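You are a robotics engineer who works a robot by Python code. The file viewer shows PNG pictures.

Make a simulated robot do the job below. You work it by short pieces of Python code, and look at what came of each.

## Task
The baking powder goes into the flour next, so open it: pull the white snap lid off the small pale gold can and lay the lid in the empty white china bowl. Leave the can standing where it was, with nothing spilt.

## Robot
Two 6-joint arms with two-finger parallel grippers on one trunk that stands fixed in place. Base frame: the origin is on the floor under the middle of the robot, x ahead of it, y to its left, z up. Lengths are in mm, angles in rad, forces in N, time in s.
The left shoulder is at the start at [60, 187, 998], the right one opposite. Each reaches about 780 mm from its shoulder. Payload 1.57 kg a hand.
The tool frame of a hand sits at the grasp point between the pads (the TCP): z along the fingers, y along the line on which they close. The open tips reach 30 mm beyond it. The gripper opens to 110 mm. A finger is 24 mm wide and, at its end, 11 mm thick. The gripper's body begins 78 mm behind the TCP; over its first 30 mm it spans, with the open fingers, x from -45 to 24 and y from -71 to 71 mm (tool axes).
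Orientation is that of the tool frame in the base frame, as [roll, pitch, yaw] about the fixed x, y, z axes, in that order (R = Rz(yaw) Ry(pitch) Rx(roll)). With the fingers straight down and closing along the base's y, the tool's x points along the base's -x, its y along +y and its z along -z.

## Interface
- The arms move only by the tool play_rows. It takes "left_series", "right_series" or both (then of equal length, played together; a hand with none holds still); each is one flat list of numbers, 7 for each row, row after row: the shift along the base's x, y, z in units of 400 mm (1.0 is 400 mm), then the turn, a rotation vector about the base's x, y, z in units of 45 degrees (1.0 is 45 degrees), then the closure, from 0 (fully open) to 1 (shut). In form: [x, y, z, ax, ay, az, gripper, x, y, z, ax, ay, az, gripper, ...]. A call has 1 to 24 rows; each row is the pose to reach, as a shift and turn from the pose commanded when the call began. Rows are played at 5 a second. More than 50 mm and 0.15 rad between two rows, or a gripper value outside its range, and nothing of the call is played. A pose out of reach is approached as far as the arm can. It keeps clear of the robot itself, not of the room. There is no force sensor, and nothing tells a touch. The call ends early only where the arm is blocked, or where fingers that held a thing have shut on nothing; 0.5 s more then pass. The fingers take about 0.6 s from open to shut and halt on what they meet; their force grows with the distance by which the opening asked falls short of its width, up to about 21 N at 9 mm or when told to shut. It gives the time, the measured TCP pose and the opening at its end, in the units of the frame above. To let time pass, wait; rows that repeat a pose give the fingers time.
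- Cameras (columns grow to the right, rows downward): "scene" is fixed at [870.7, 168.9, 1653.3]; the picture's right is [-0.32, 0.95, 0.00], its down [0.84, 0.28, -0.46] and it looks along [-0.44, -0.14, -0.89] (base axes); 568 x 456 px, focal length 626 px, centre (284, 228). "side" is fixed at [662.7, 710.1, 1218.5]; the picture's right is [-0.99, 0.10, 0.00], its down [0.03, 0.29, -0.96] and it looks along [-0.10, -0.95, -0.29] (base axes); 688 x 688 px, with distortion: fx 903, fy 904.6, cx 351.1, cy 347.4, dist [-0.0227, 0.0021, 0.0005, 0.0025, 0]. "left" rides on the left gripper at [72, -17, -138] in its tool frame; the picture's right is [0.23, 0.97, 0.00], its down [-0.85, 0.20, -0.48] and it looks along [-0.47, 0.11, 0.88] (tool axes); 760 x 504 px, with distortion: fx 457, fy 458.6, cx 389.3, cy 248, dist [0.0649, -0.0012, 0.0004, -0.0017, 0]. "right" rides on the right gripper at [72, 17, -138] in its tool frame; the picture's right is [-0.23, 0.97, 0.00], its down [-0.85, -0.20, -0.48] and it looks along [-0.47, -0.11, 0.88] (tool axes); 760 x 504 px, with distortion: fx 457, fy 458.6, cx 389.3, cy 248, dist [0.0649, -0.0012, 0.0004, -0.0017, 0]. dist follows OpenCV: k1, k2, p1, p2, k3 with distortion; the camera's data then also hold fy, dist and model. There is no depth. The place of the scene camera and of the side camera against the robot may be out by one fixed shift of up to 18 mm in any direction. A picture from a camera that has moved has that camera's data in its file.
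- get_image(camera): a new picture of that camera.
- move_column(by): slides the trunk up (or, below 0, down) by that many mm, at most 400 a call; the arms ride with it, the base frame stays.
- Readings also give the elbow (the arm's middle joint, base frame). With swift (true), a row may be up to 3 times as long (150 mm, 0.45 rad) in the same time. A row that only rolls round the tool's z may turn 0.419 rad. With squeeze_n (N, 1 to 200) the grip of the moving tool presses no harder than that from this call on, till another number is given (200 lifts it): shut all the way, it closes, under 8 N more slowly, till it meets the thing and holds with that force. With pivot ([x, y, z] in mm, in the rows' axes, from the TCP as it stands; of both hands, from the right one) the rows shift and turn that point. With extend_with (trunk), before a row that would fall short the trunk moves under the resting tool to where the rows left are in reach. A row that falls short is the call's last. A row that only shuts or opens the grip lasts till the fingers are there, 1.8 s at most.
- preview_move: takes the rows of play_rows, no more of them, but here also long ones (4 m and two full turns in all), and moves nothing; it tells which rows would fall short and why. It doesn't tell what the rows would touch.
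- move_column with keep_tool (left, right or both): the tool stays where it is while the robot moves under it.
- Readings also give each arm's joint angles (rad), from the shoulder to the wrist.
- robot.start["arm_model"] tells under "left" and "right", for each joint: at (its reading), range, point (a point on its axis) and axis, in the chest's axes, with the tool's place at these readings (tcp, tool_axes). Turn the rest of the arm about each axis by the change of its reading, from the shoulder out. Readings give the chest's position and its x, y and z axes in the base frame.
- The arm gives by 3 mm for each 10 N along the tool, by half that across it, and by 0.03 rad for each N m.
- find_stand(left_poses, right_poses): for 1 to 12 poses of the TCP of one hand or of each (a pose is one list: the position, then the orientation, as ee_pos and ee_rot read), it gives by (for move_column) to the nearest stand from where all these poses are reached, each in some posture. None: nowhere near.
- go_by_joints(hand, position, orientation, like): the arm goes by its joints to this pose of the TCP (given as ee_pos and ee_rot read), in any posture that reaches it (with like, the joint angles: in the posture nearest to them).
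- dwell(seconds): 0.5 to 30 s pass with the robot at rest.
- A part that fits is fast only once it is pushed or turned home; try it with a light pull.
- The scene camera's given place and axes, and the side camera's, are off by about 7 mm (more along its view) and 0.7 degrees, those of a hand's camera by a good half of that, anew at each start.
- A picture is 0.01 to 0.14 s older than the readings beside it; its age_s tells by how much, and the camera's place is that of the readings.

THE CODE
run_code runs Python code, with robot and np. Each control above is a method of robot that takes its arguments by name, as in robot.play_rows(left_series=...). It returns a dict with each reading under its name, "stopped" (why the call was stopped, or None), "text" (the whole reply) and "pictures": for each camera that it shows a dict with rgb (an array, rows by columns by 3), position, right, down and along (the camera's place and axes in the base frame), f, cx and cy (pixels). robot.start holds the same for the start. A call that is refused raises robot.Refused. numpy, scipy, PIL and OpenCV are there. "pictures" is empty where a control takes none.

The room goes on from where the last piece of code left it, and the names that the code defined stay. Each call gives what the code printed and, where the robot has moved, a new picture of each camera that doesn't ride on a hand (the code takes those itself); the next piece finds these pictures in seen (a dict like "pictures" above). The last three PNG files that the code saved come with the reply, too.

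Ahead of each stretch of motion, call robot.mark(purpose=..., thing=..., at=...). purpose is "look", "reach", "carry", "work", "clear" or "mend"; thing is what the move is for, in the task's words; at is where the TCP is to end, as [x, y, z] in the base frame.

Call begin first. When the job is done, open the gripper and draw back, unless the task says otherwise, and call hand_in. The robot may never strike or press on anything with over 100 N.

Request:
begin()

```text
The code runs in /workdir/runs/start0.
clock: 0.0
left_ee_pos: [489.1, 248.9, 1064.6]
left_ee_rot: [-3.14, -0.002, -3.141]
left_finger_gap: 110.4
left_joint angles: [0.143, 0.667, 0.0, 0.6, 0.0, 1.874, -0.143]
left_elbow: [262.5, 217.1, 1199.3]
right_ee_pos: [461.9, -188.5, 1109.9]
right_ee_rot: [-3.141, 0.001, 3.14]
right_finger_gap: 110.0
right_joint angles: [0.003, 0.586, 0.0, 0.543, 0.0, 2.009, -0.003]
right_elbow: [247.2, -190.0, 1214.5]
trunk travel left (down, up): [-526.0, 464.0]
chest position: [2.5, 0.2, 998.9]
chest axes: [[1.0, -0.0002, -0.0017], [0.0002, 1.0, -0.0002], [0.0017, 0.0002, 1.0]]
at 0 s; pictures: scene, side
```

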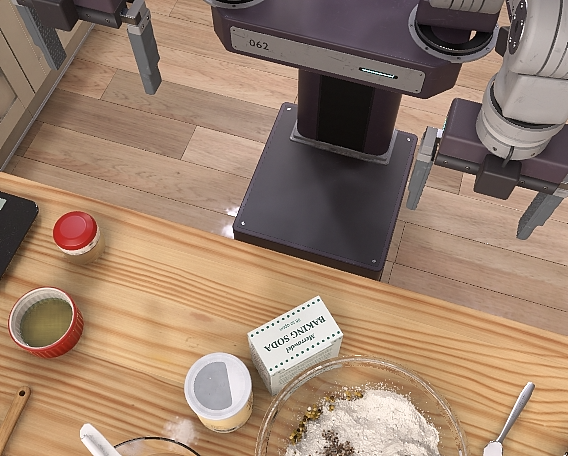

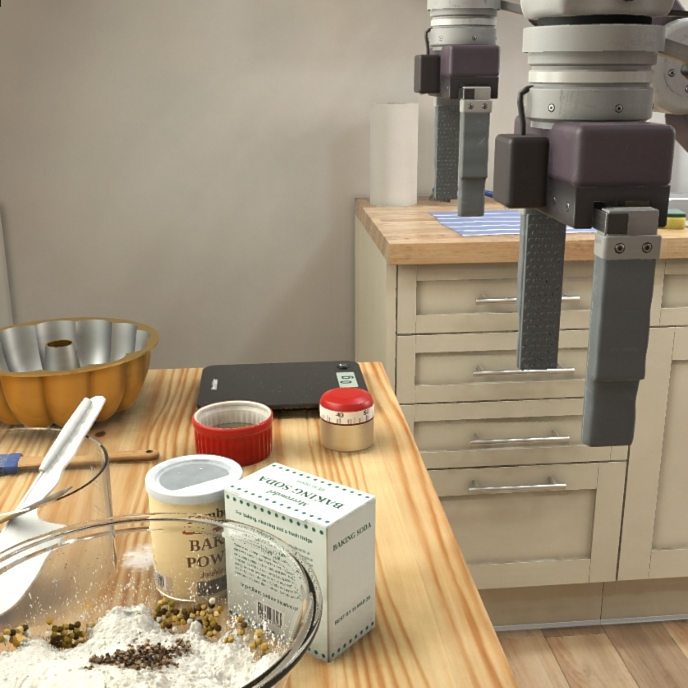

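```python
from PIL import Image
import cv2, json
print(robot.start.keys())
print(robot.start['arm_model'])
P={}
for c in ['scene','side','left','right']:
    r=robot.get_image(camera=c)
    P[c]=r['pictures'][c]
    print(c,{k:v for k,v in P[c].items() if k!='rgb'})
Image.fromarray(P['left']['rgb']).save('l.png');Image.fromarray(P['right']['rgb']).save('r.png')
Image.fromarray(P['scene']['rgb']).resize((1704,1368),Image.LANCZOS).save('s.png')
```

```text
dict_keys(['stopped', 'text', 'clock', 'left_ee_pos', 'left_ee_rot', 'left_finger_gap', 'left_joint angles', 'left_elbow', 'right_ee_pos', 'right_ee_rot', 'right_finger_gap', 'right_joint angles', 'right_elbow', 'trunk travel left (down, up)', 'chest position', 'chest axes', 'pictures', 'arm_model'])
{'left': {'at': [0.14364, 0.66689, 0.0, 0.59987, 0.0, 1.87396, -0.14382], 'range': [[-2.25147, 2.25147], [-0.31416, 2.70526], [0.0, 0.0], [0.03491, 2.56563], [-2.86234, 2.86234], [-0.95993, 2.00713], [-3.00197, 3.00197]], 'point': [[58.5, 187.2, -99.5], [58.3, 187.2, 0.5], [110.6, 194.8, 67.9], [258.8, 216.2, 204.6], [324.8, 225.8, 260.7], [486.0, 249.1, 312.1], [486.2, 249.2, 242.1]], 'axis': [[-0.0017, -0.0002, 1.0], [-0.1432, 0.9897, -0.0001], [0.0, 0.0, 0.0], [-0.1432, 0.9897, -0.0001], [-0.9438, -0.1366, -0.3009], [-0.1432, 0.9897, -0.0001], [-0.0024, -0.0003, 1.0]], 'slides': [False, False, False, False, False, False, False], 'tcp': [486.6, 249.2, 69.1], 'tool_axes': [[-1.0, 0.0001, -0.0024], [0.0001, 1.0, 0.0003], [0.0024, 0.0003, -1.0]]}, 'right': {'at': [0.00436, 0.58695, 0.0, 0.5435, -0.00017, 2.0087, -0.00401], 'range': [[-2.25147, 2.25147], [-0.31416, 2.70526], [0.0, 0.0], [0.03491, 2.56563], [-2.86234, 2.86234], [-0.95993, 2.00713], [-3.00197, 3.00197]], 'point': [[58.5, -187.5, -99.6], [58.3, -187.5, 0.4], [105.6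, -187.8, 71.9], [243.9, -188.4, 220.1], [302.3, -188.6, 284.7], [456.8, -189.3, 357.8], [457.1, -189.3, 287.8]], 'axis': [[0.0017, 0.0002, -1.0], [0.0043, 1.0, 0.0002], [0.0, 0.0, 0.0], [0.0043, 1.0, 0.0002], [0.9038, -0.004, 0.4279], [0.0043, 1.0, 0.0001], [0.0043, 0.0001, -1.0]], 'slides': [False, False, False, False, False, False, False], 'tcp': [457.8, -189.3, 114.8], 'tool_axes': [[-1.0, 0.0002, -0.0043], [0.0002, 1.0, 0.0001], [0.0043, 0.0001, -1.0]]}}
scene {'position': array([ 870.7,  168.9, 1653.3]), 'right': array([-0.3154,  0.949 ,  0.    ]), 'down': array([ 0.8433,  0.2803, -0.4585]), 'along': array([-0.4351, -0.1446, -0.8887]), 'f': 626.4, 'cx': 284.0, 'cy': 228.0, 'age_s': 0.02}
side {'position': array([ 662.7,  710.1, 1218.5]), 'right': array([-0.9945,  0.1047,  0.    ]), 'down': array([ 0.0307,  0.2921, -0.9559]), 'along': array([-0.1001, -0.9506, -0.2937]), 'f': 903.0, 'cx': 351.1, 'cy': 347.4, 'fy': 904.6, 'dist': array([-0.0227,  0.0021,  0.0005,  0.0025,  0.    ]), 'model': 'radial', 'age_s': 0.036}
left {'position': array([ 418.9,  232.1, 1203.1]), 'right': array([-0.2254,  0.9742,  0.0011]), 'down': array([0.8566, 0.1977, 0.4767]), 'along': array([ 0.4642,  0.1084, -0.8791]), 'f': 457.0, 'cx': 389.3, 'cy': 248.0, 'fy': 458.6, 'dist': array([ 0.0649, -0.0012,  0.0004, -0.0017,  0.    ]), 'model': 'radial', 'age_s': 0.023}
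right {'position': array([ 389.7, -172.1, 1248.7]), 'right': array([2.275e-01, 9.737e-01, 2.000e-04]), 'down': array([ 0.855 , -0.2   ,  0.4784]), 'along': array([ 0.4659, -0.1087, -0.8782]), 'f': 457.0, 'cx': 389.3, 'cy': 248.0, 'fy': 458.6, 'dist': array([ 0.0649, -0.0012,  0.0004, -0.0017,  0.    ]), 'model': 'radial', 'age_s': 0.042}
at 0 s; pictures: l.png, r.png, s.png
```

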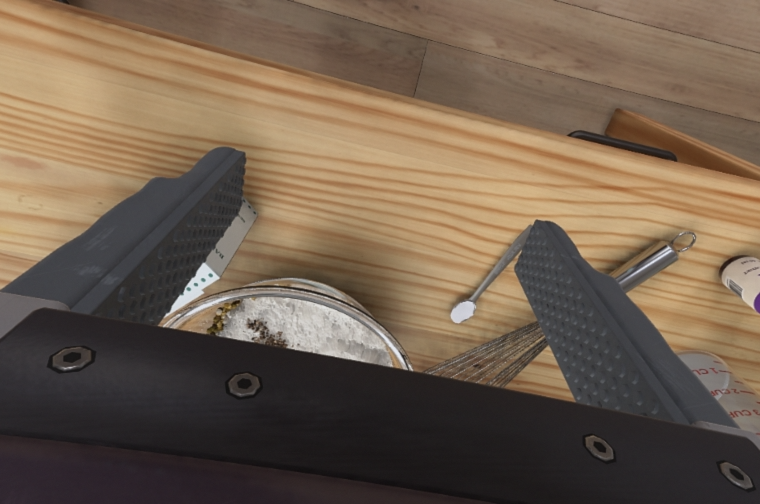

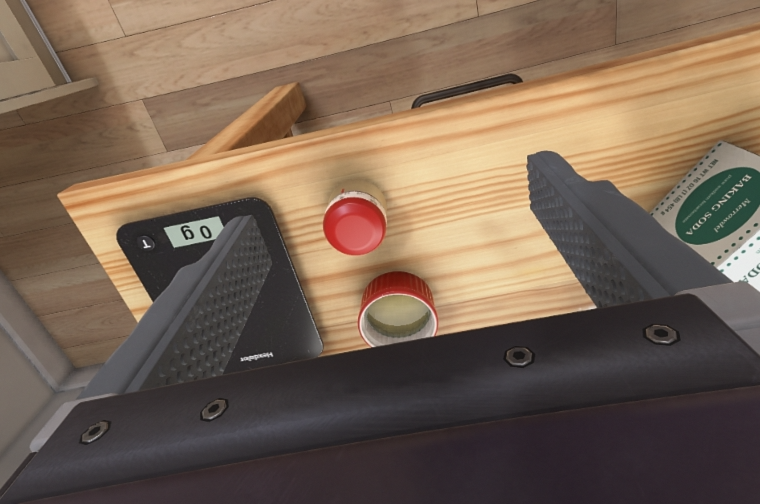

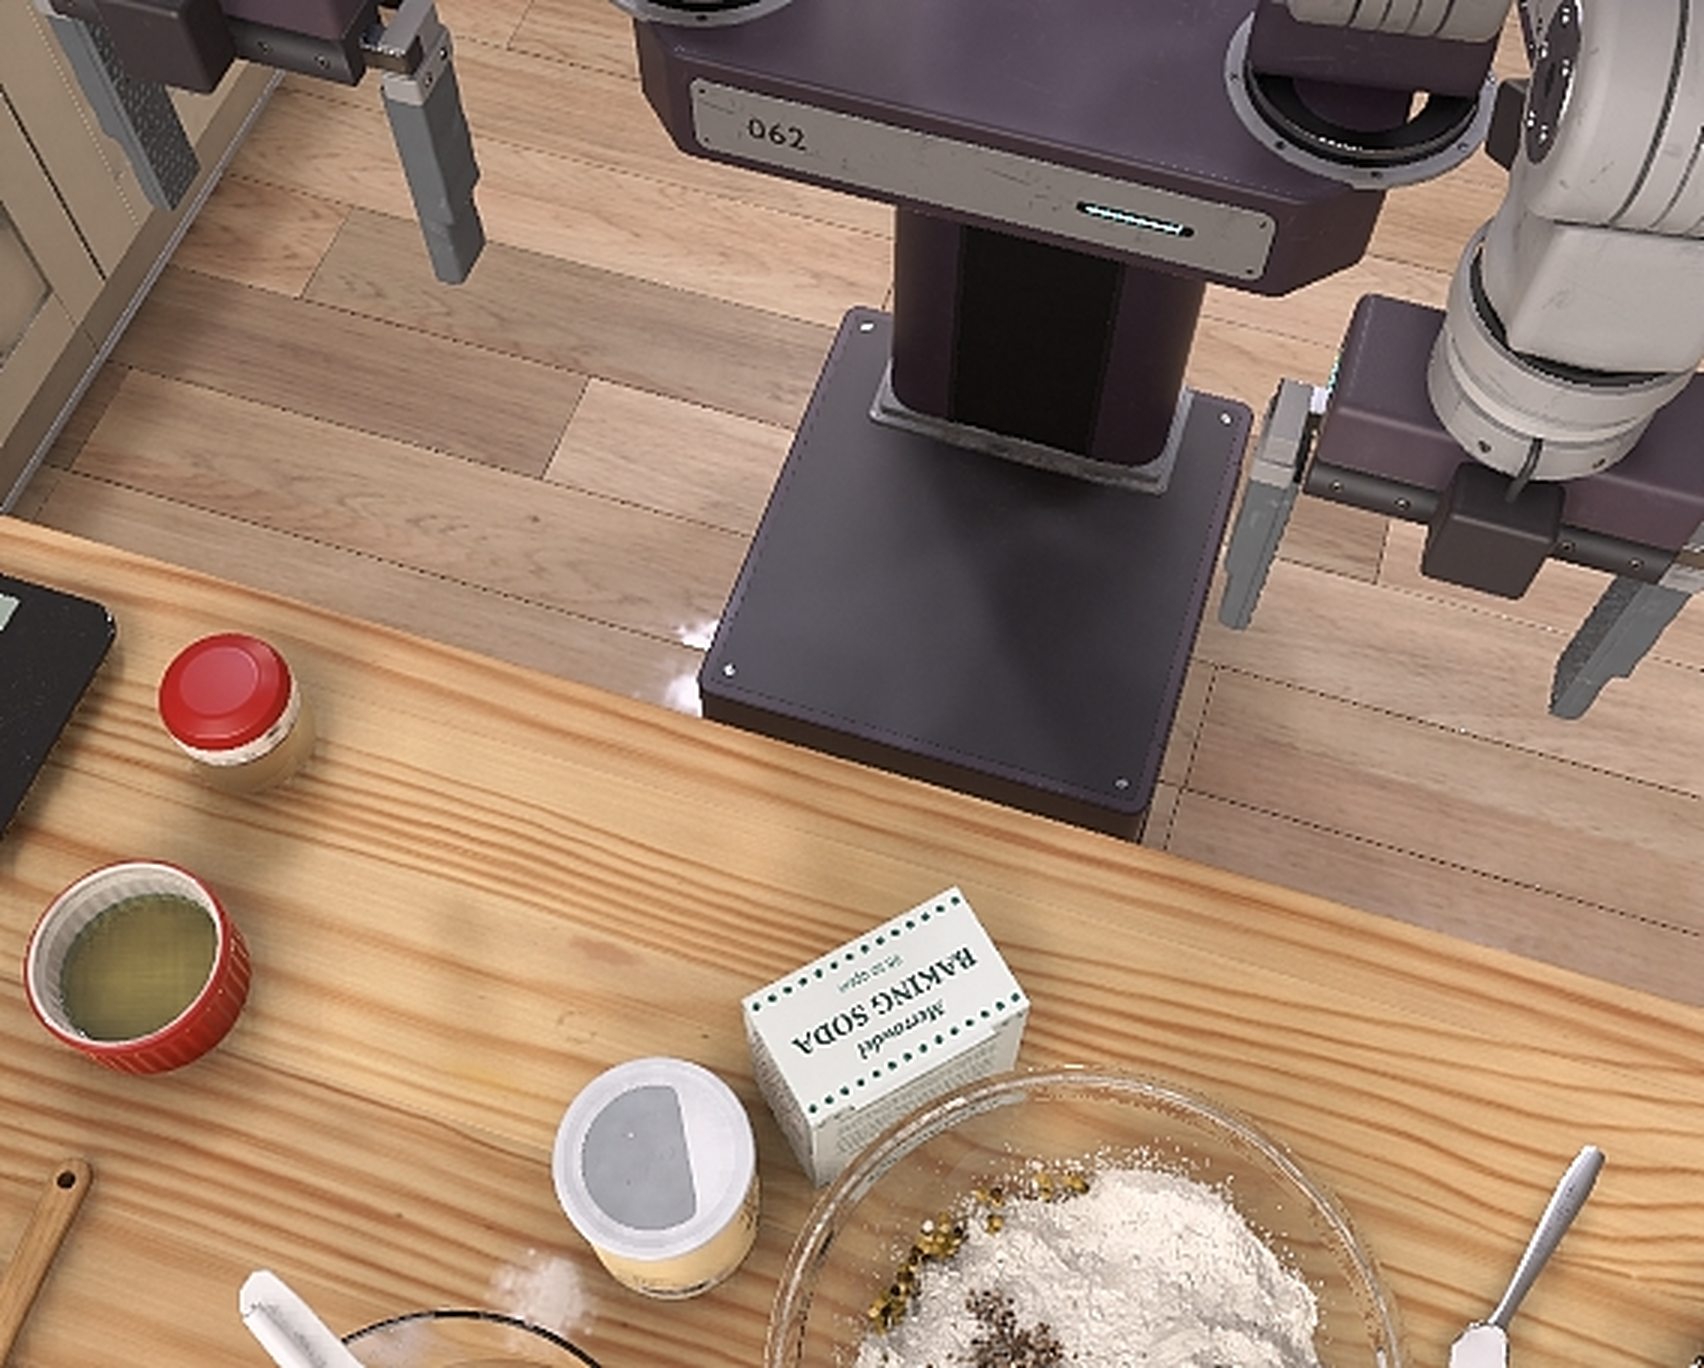

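```python
def ray(p,u,v):
    fy=p.get('fy',p['f'])
    K=np.array([[p['f'],0,p['cx']],[0,fy,p['cy']],[0,0,1.]])
    d=p.get('dist',np.zeros(5))
    x,y=cv2.undistortPoints(np.array([[[u,v]]],float),K,np.array(d,float))[0,0]
    r=x*np.array(p['right'])+y*np.array(p['down'])+np.array(p['along'])
    return np.array(p['position'],float),r/np.linalg.norm(r)
def proj(p,X):
    X=np.atleast_2d(np.array(X,float))-p['position']
    C=np.stack([X@p['right'],X@p['down'],X@p['along']],1)
    fy=p.get('fy',p['f'])
    K=np.array([[p['f'],0,p['cx']],[0,fy,p['cy']],[0,0,1.]])
    d=np.array(p.get('dist',np.zeros(5)),float)
    return cv2.projectPoints(C,np.zeros(3),np.zeros(3),K,d)[0][:,0]
def atz(p,u,v,z):
    o,r=ray(p,u,v); return o+r*(z-o[2])/r[2]
def tri(*obs):
    A=np.zeros((3,3));b=np.zeros(3);R=[]
    for p,u,v in obs:
        o,r=ray(p,u,v);M=np.eye(3)-np.outer(r,r);A+=M;b+=M@o;R.append((o,M))
    X=np.linalg.solve(A,b)
    return X.round(1),[round(float(np.linalg.norm(M@(X-o))),1) for o,M in R]
def crop(p,box,s,name):
    im=Image.fromarray(p['rgb']).crop(box);im=im.resize((im.width*s,im.height*s),Image.LANCZOS);im.save(name)
crop(P['side'],(100,420,400,688),4,'a.png')
crop(P['scene'],(160,280,360,456),6,'b.png')
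crop(P['side'],(0,300,300,688),3,'c.png')
S=P['scene'];D=P['side']
print('lid',tri((S,218,386),(D,194,477)))
print('timer',tri((S,75,229),(D,346,396),(P['right'],354,224)))
```

```text
lid (array([724.3,  38.1, 904.5]), [5.4, 5.4])
timer (array([ 569.4, -246.8,  859.1]), [7.9, 6.3, 5.2])
at 0 s; pictures: a.png, b.png, c.png
```

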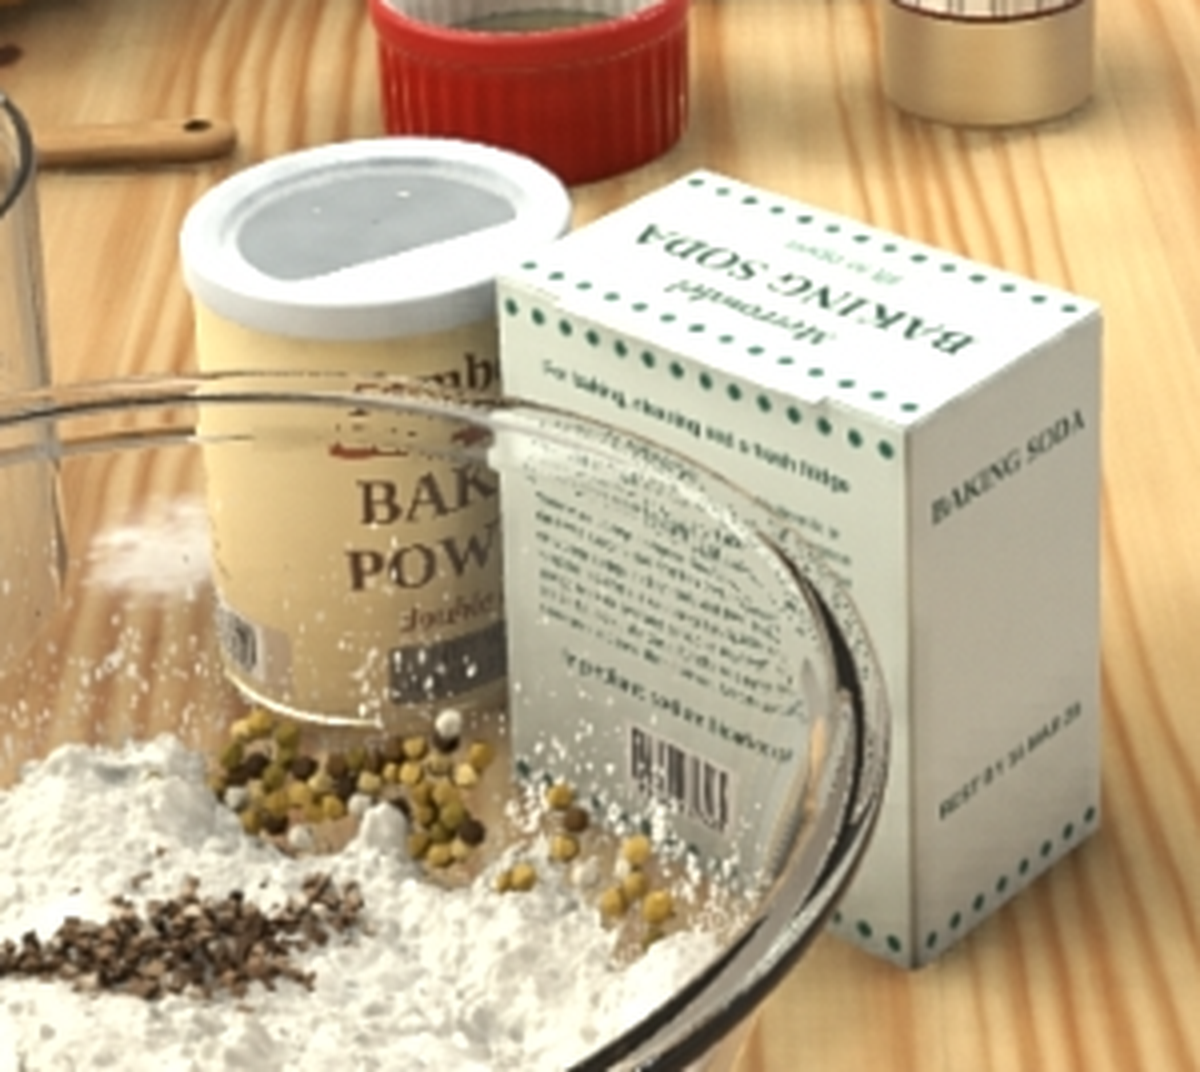

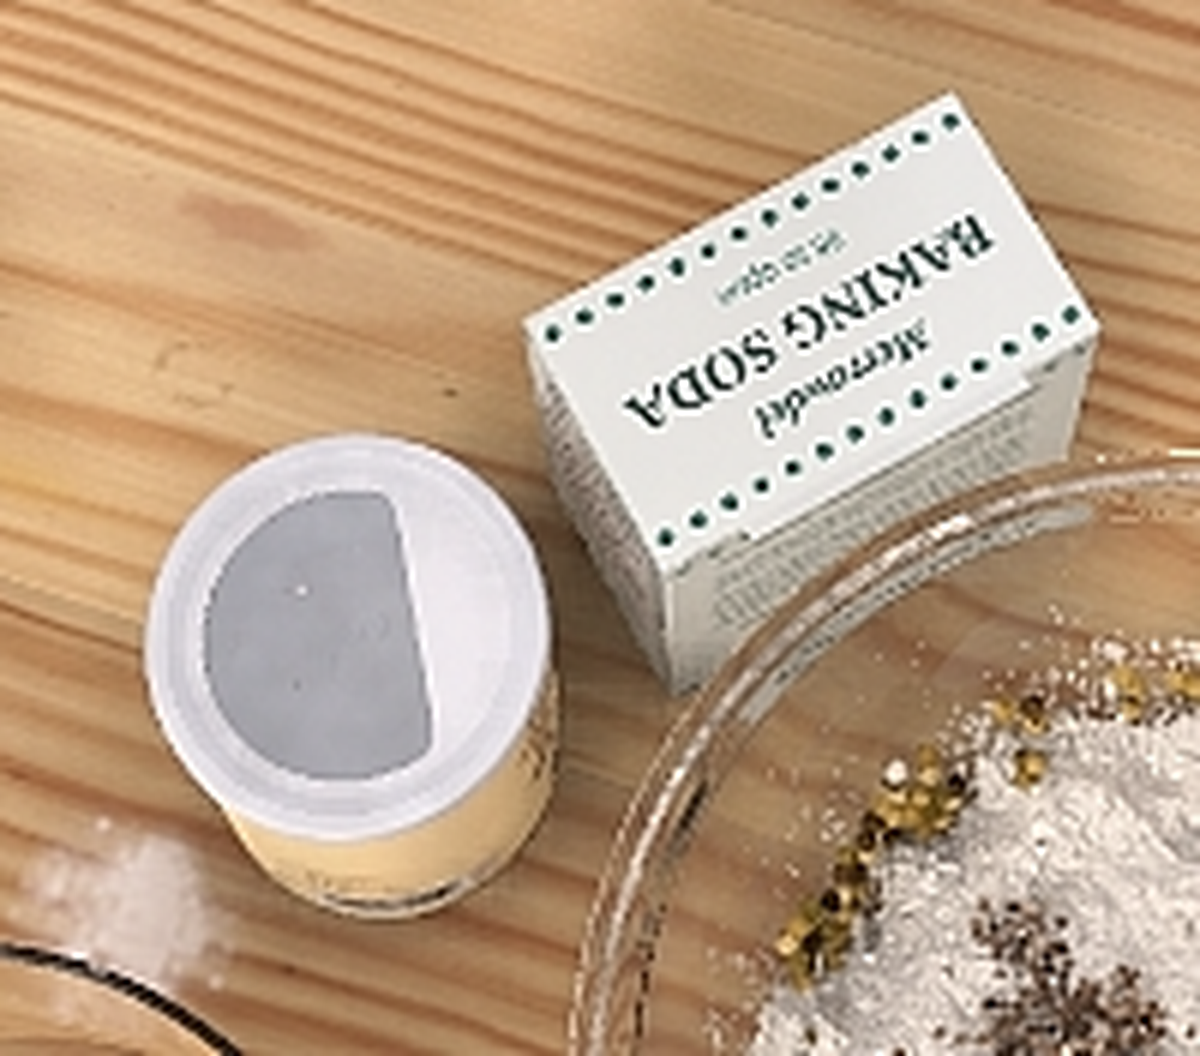

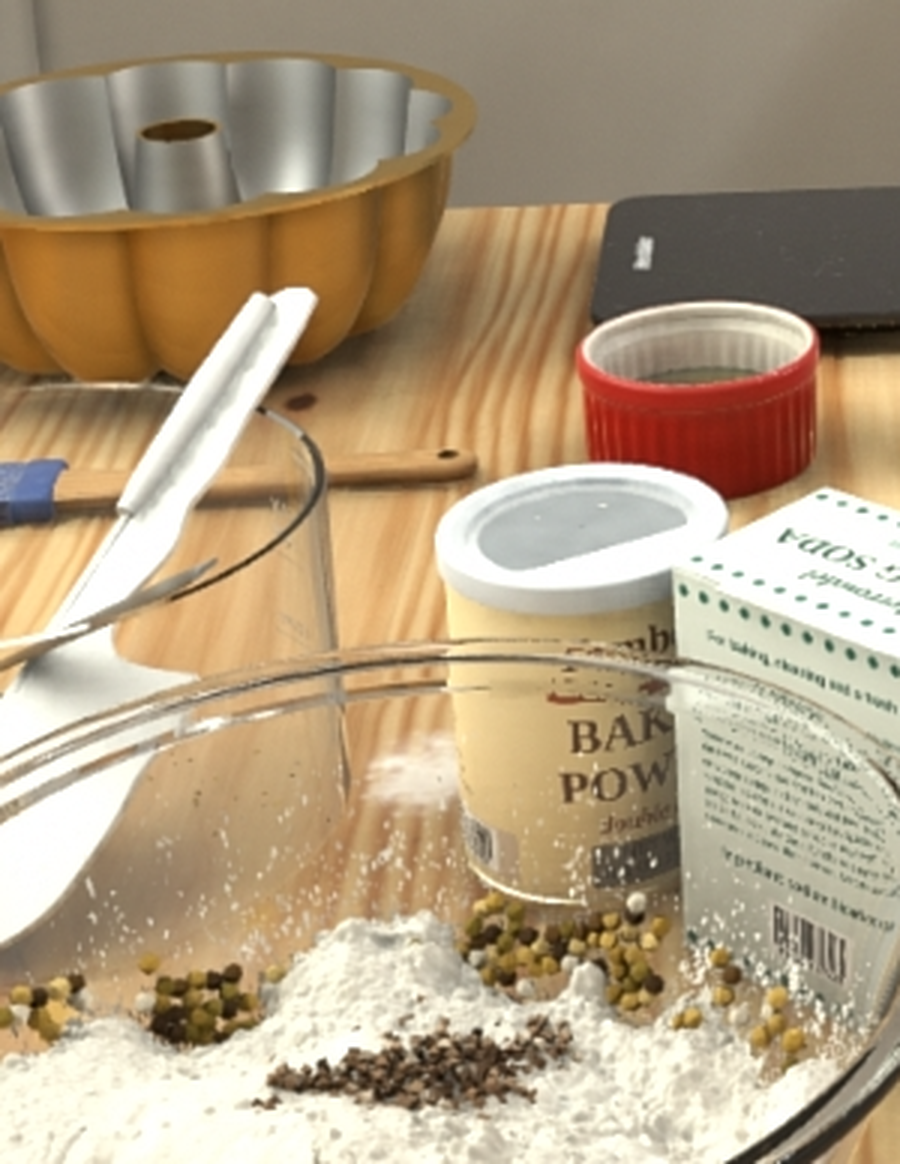

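```python
def sc(u,v): return (S,160+u/6-0.5,280+v/6-0.5)
def sd(u,v): return (D,100+u/4-0.5,420+v/4-0.5)
print('box A',tri(sc(522,321),sd(701,169)))
print('box B',tri(sc(953,92),sd(1102,303)))
print('box C',tri(sc(1100,325),sd(909,428)))
print('box D',tri(sc(666,568),sd(497,276)))
print('box C bottom',[atz(*sd(915,968),z).round() for z in (780,790,800,810)])
def ortho(p,z,x0=400,x1=1100,y0=-700,y1=900,s=1.0):
    xs=np.arange(x0,x1,1/s);ys=np.arange(y0,y1,1/s)
    X,Y=np.meshgrid(xs,ys,indexing='ij')
    pts=np.stack([X.ravel(),Y.ravel(),np.full(X.size,z)],1)
    d=pts-p['position'];a=d@p['along'];x=d@p['right']/a;y=d@p['down']/a
    k=p.get('dist',np.zeros(5));r2=x*x+y*y;f=1+k[0]*r2+k[1]*r2*r2
    xd=x*f+2*k[2]*x*y+k[3]*(r2+2*x*x);yd=y*f+k[2]*(r2+2*y*y)+2*k[3]*x*y
    u=p['f']*xd+p['cx'];v=p.get('fy',p['f'])*yd+p['cy']
    u[(a<=0)|(r2>2.5)]=-10
    im=cv2.remap(p['rgb'],u.reshape(X.shape).astype(np.float32),v.reshape(X.shape).astype(np.float32),cv2.INTER_CUBIC)
    return im
def grid(im,x0,x1,y0,y1,s,step=100):
    im=im.copy()
    for x in range(int(np.ceil(x0/step)*step),x1,step):
        cv2.line(im,(0,int((x-x0)*s)),(im.shape[1],int((x-x0)*s)),(0,200,255),1);cv2.putText(im,str(x),(2,int((x-x0)*s)+12),0,0.45,(0,255,0),1)
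    for y in range(int(np.ceil(y0/step)*step),y1,step):
        cv2.line(im,(int((y-y0)*s),0),(int((y-y0)*s),im.shape[0]),(0,200,255),1);cv2.putText(im,str(y),(int((y-y0)*s)+2,24),0,0.45,(0,255,0),1)
    return im
o=[ortho(P[c],797) for c in ['scene','left','right','side']]
m=o[0].copy()
for k in o[1:3]:
    e=m.sum(2)==0;m[e]=k[e]
Image.fromarray(grid(m,400,1100,-700,900,1)).save('a.png')
Image.fromarray(grid(o[3],400,1100,-700,900,1)).save('b.png')
crop(P['left'],(560,180,760,460),5,'c.png')
```

```text
box A (array([658. ,  51.1, 920.9]), [4.1, 4.1])
box B (array([585.5, 119.8, 922.4]), [2.5, 2.5])
box C (array([624. , 162.5, 922.2]), [2.5, 2.5])
box D (array([696.6,  94.9, 921. ]), [3.8, 3.8])
box C bottom [array([618., 114., 780.]), array([619., 128., 790.]), array([620., 141., 800.]), array([621., 155., 810.])]
at 0 s; pictures: a.png, b.png, c.png
```

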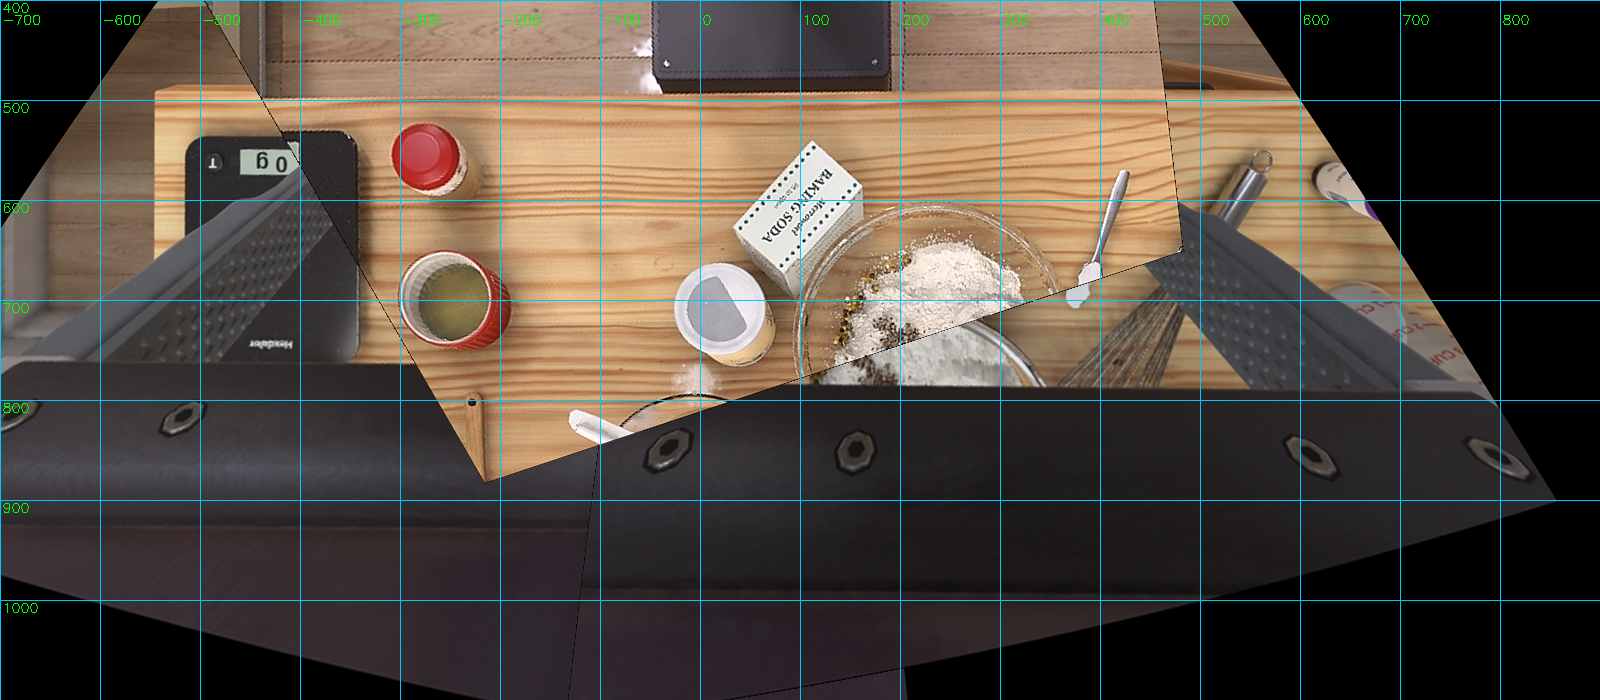

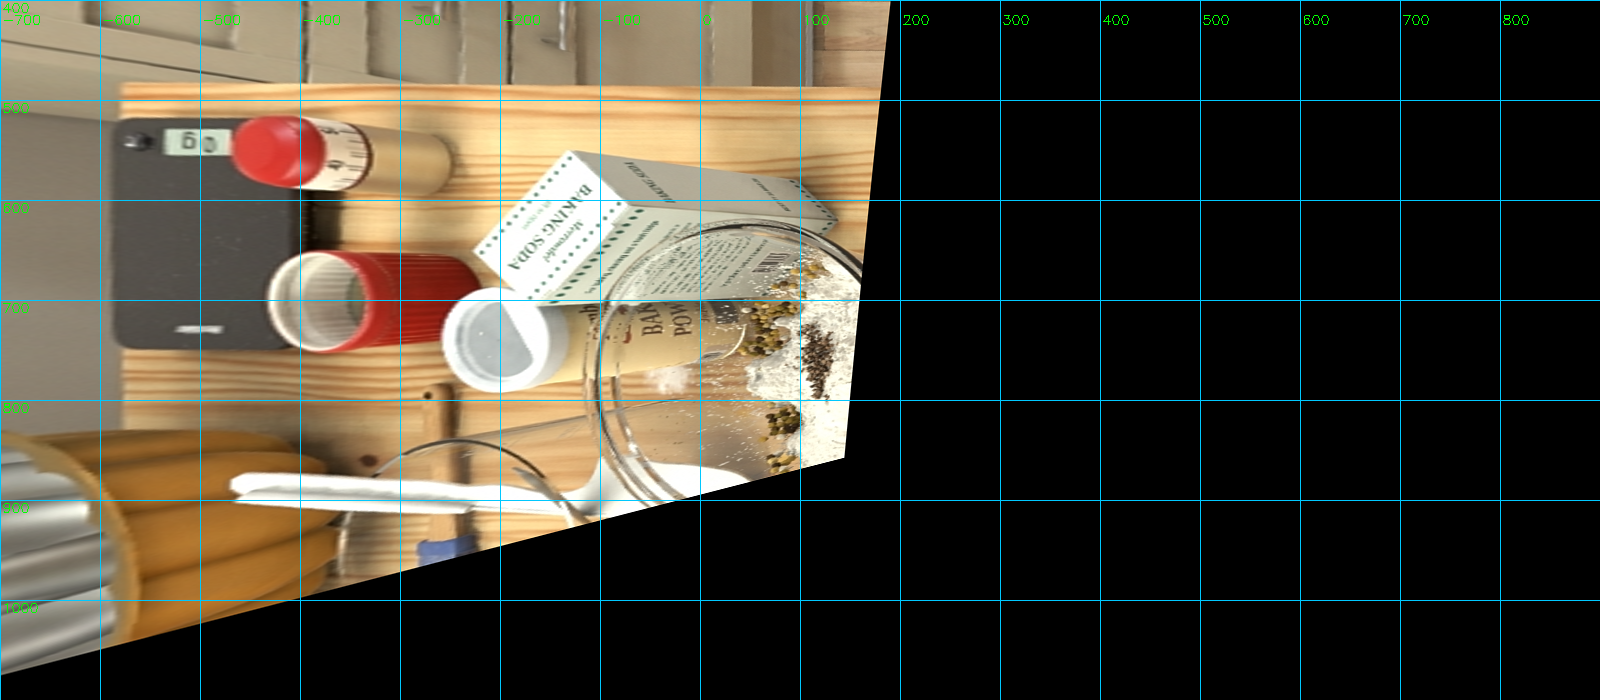

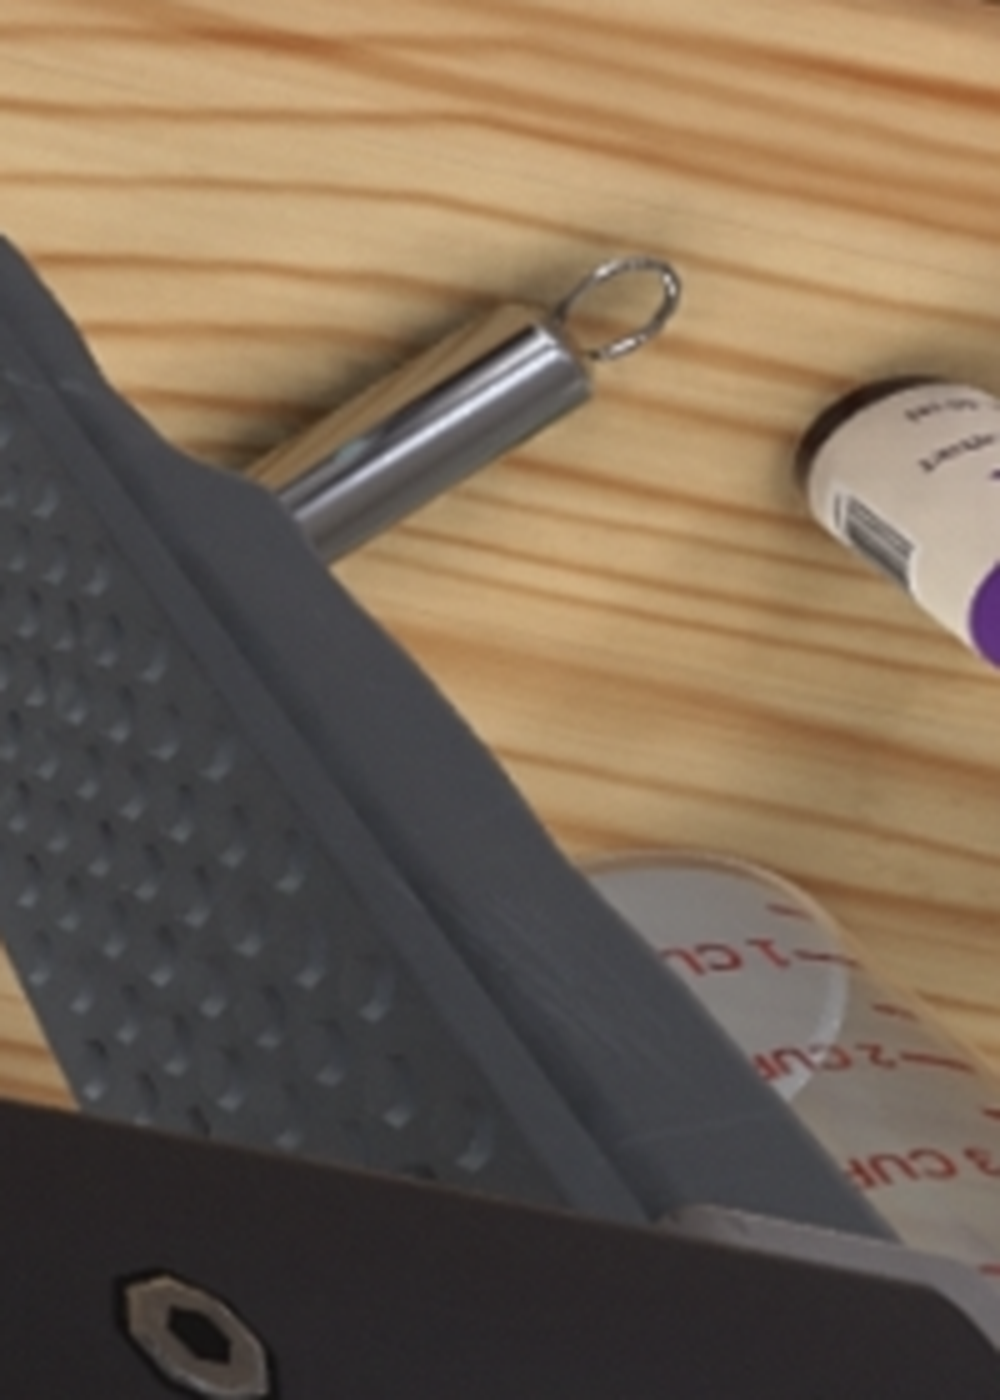

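```python
crop(D,(340,60,688,320),4,'a.png')
crop(S,(448,356,568,456),8,'b.png')
crop(P['left'],(140,180,560,400),4,'c.png')
print(atz(S,0,170,0),atz(S,90,30,0))
from scipy.spatial.transform import Rotation as Ro, Slerp
from scipy.optimize import least_squares
AM=robot.start['arm_model']
def fk(h,q,chest=None,full=False):
    m=AM[h];T=np.eye(4);pts=[]
    for i in range(7):
        p=np.array(m['point'][i]);a=np.array(m['axis'][i])
        pts.append(T[:3,:3]@p+T[:3,3])
        if np.linalg.norm(a)<.5: continue
        R=Ro.from_rotvec(a/np.linalg.norm(a)*(q[i]-m['at'][i])).as_matrix()
        M=np.eye(4);M[:3,:3]=R;M[:3,3]=p-R@p;T=T@M
    c=np.array(robot.start['chest position'] if chest is None else chest);CA=np.array(robot.start['chest axes']).T
    p=c+CA@(T[:3,:3]@np.array(m['tcp'])+T[:3,3]);R=CA@T[:3,:3]@np.array(m['tool_axes']).T
    if full: return p,R,[c+CA@x for x in pts]
    return p,R
for h in ['left','right']:
    print(fk(h,robot.start[h+'_joint angles'],full=True))
```

```text
[  147.47281346 -1004.90519005     0.        ] [ -471.86019582 -1002.79529086     0.        ]
(array([ 489.28718558,  249.03945834, 1067.04542758]), array([[-1.00000425e+00,  1.20547171e-04,  4.22974722e-04],
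       [ 1.19512295e-04,  1.00000008e+00,  5.92088007e-05],
       [-4.22957565e-04,  5.93595596e-05, -1.00000430e+00]]), [array([ 60.86829, 187.3684 , 899.26311]), array([ 60.83830281, 187.38845919, 999.26345   ]), array([ 113.26658635,  194.95898512, 1066.56719348]), array([ 261.7317756 ,  216.26381716, 1202.99447585]), array([ 327.84849274,  225.82144479, 1258.96432451]), array([ 489.16753743,  248.99799721, 1310.04651189]), array([ 489.22921199,  249.08111491, 1240.04612874])])
(array([ 460.33112151, -188.58719331, 1113.44590929]), array([[-1.00000370e+00, -2.24038688e-05,  3.75064362e-03],
       [-2.29786279e-05,  1.00000006e+00,  5.30052547e-05],
       [-3.75062488e-03,  5.23999118e-05, -1.00000368e+00]]), [array([  60.79318, -187.33162,  899.23805]), array([  60.76315282, -187.31162081,  999.23839   ]), array([ 108.11713071, -187.54207397, 1070.70305899]), array([ 246.52900745, -187.95122068, 1218.79962766]), array([ 304.9454166 , -188.07011282, 1283.38515945]), array([ 459.46460269, -188.57576258, 1356.4467777 ]), array([ 459.72615637, -188.57905344, 1286.446521  ])])
at 0 s; pictures: a.png, b.png, c.png
```

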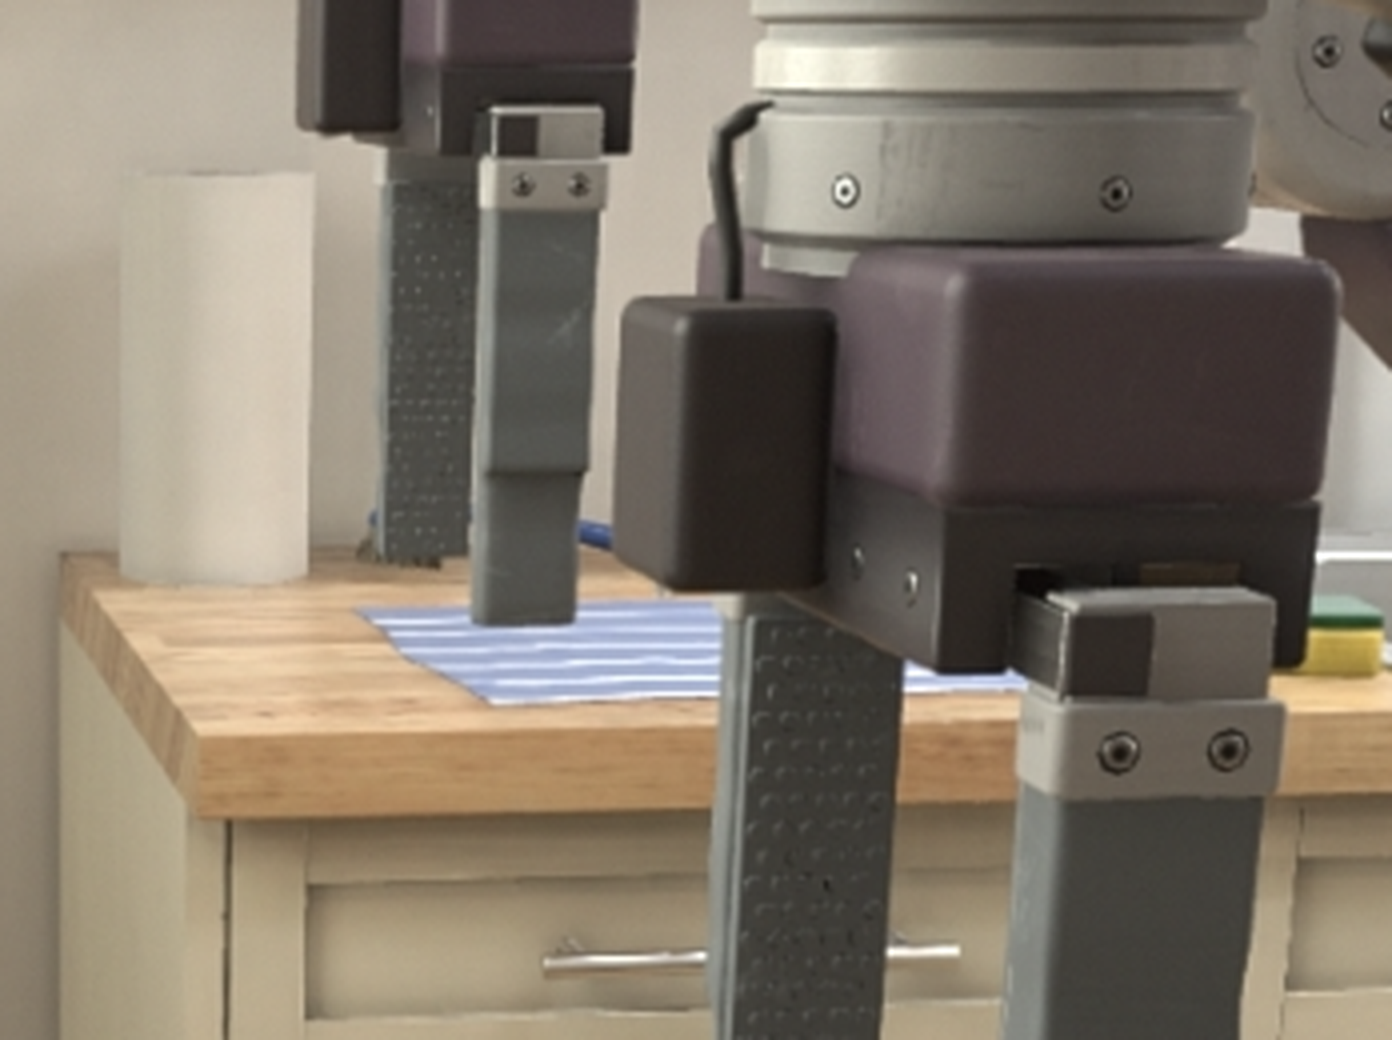

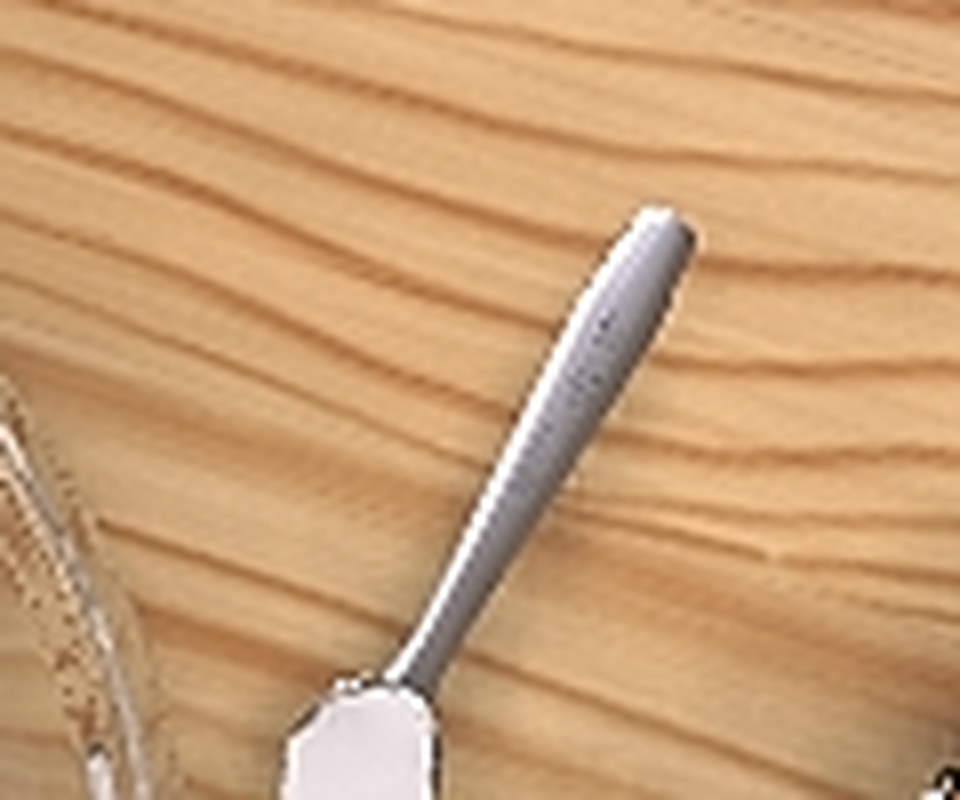

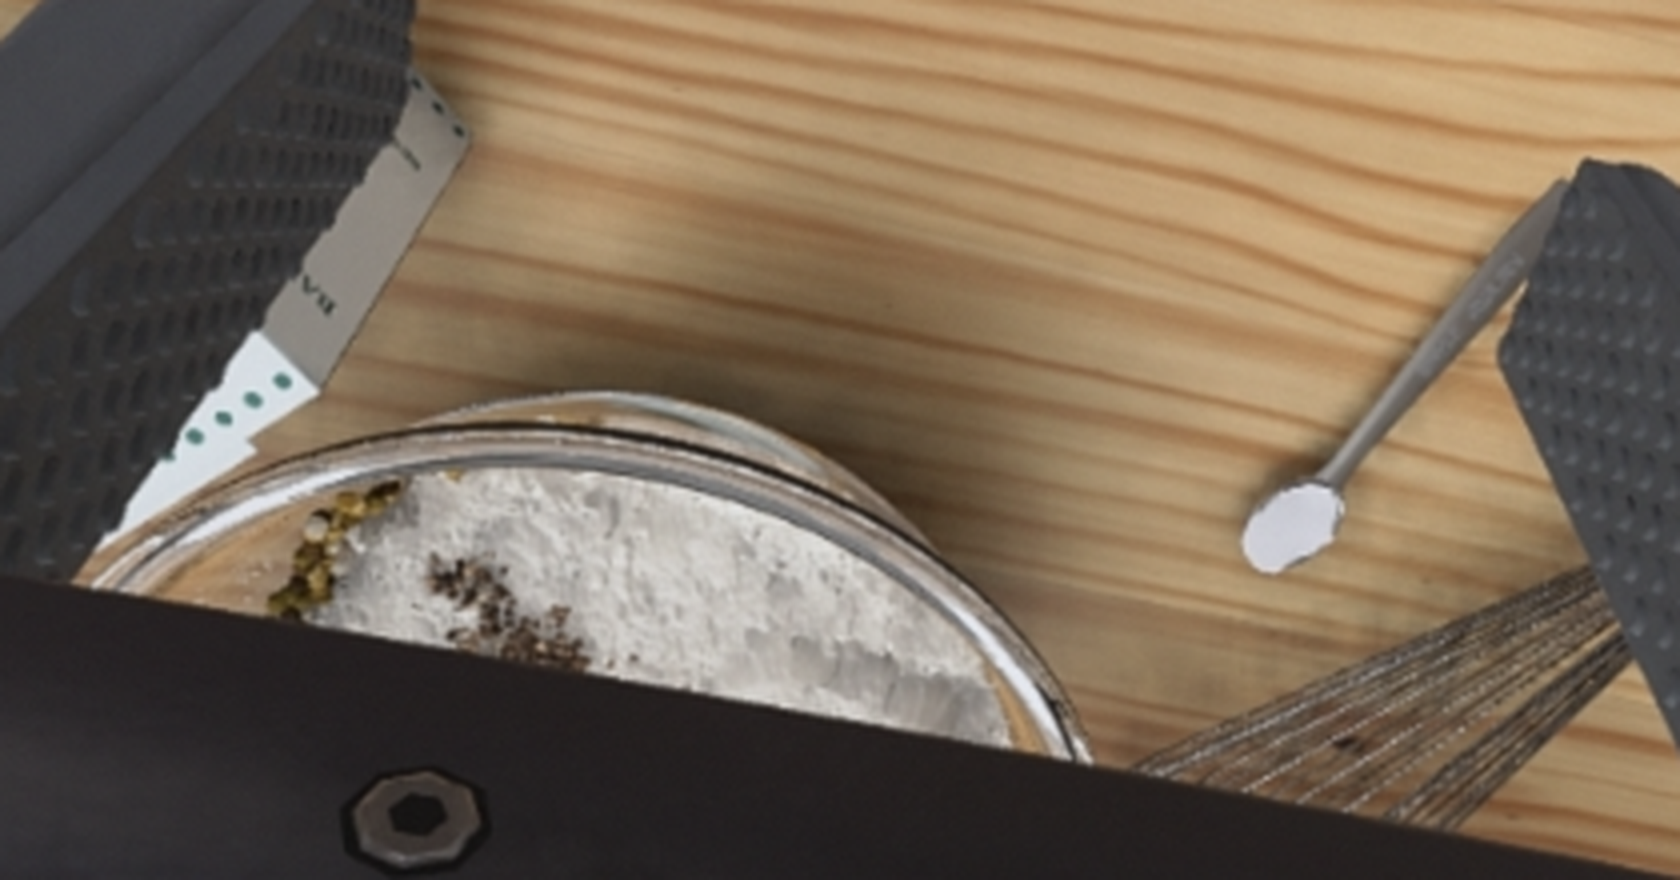

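```python
R0=np.diag([-1.,1,-1])
def ori(az,tilt,roll=0): return Ro.from_euler('z',az,degrees=True).as_matrix()@Ro.from_euler('y',-tilt,degrees=True).as_matrix()@R0@Ro.from_euler('z',roll,degrees=True).as_matrix()
def Rm(e): return Ro.from_euler('xyz',e).as_matrix()
def eul(R): return Ro.from_matrix(R).as_euler('xyz').tolist()
st=robot.start
CAM={}
for h in ['left','right']:
    R=Rm(st[h+'_ee_rot']);p=np.array(st[h+'_ee_pos'])
    CAM[h]={k:R.T@P[h][k] for k in ['right','down','along']};CAM[h]['position']=R.T@(P[h]['position']-p)
def camat(h,p,R,rgb=None):
    c=dict(P[h]);c.update({k:R@CAM[h][k] for k in ['right','down','along']});c['position']=np.array(p)+R@CAM[h]['position']
    if rgb is not None:c['rgb']=rgb
    return c
mask=np.full((504,760,3),255,np.uint8)
cv2.fillPoly(mask,[np.array([(0,290),(150,180),(215,147),(246,152),(240,210),(160,325),(575,400),(515,265),(535,220),(560,225),(610,280),(740,430),(760,432),(760,504),(0,504)])],(0,0,0))
def ik(h,p,R,q0=None,chest=None):
    m=AM[h];idx=[0,1,3,4,5,6];lo=np.array([m['range'][i][0] for i in idx]);hi=np.array([m['range'][i][1] for i in idx])
    q0=np.array(m['at'] if q0 is None else q0)
    def f(x):
        q=np.zeros(7);q[idx]=x;pp,RR=fk(h,q,chest);return np.r_[pp-p,200*Ro.from_matrix(RR@R.T).as_rotvec()]
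    s=least_squares(f,np.clip(q0[idx],lo+1e-3,hi-1e-3),bounds=(lo,hi));q=np.zeros(7);q[idx]=s.x
    return q,np.linalg.norm(s.fun)
base=[ortho(P[c],805,0,1200,-100,1100,.5) for c in ['scene','left']]
m=base[0].copy();e=m.sum(2)==0;m[e]=base[1][e]
ims=[]
for p,az,t in [((510,260,1130),30,22),((520,240,1130),35,25),((520,230,1160),40,20)]:
    c=camat('left',p,ori(az,t),mask);v=ortho(c,805,0,1200,-100,1100,.5)
    im=(m*0.6+v*np.array([0,0.35,0.1])).astype(np.uint8)
    cv2.circle(im,(int(287*.5),30),390,(255,0,0),1)
    ims.append(grid(im,0,1200,-100,1100,.5,200));print(ik('left',np.array(p),ori(az,t)))
Image.fromarray(np.hstack(ims)).save('a.png')
```

```text
(array([ 0.07311972,  0.39446243,  0.        ,  0.88064882, -0.16411133,
        1.51820354,  0.43033574]), np.float64(3.185693872978083e-11))
(array([-0.01670519,  0.40247532,  0.        ,  0.88965818, -0.25164   ,
        1.49098232,  0.60215892]), np.float64(1.5545128115003854e-13))
(array([-0.02985232,  0.67036923,  0.        ,  0.24872533, -0.24852928,
        1.91194174,  0.60453438]), np.float64(9.382297834388993))
at 0 s; pictures: a.png
```

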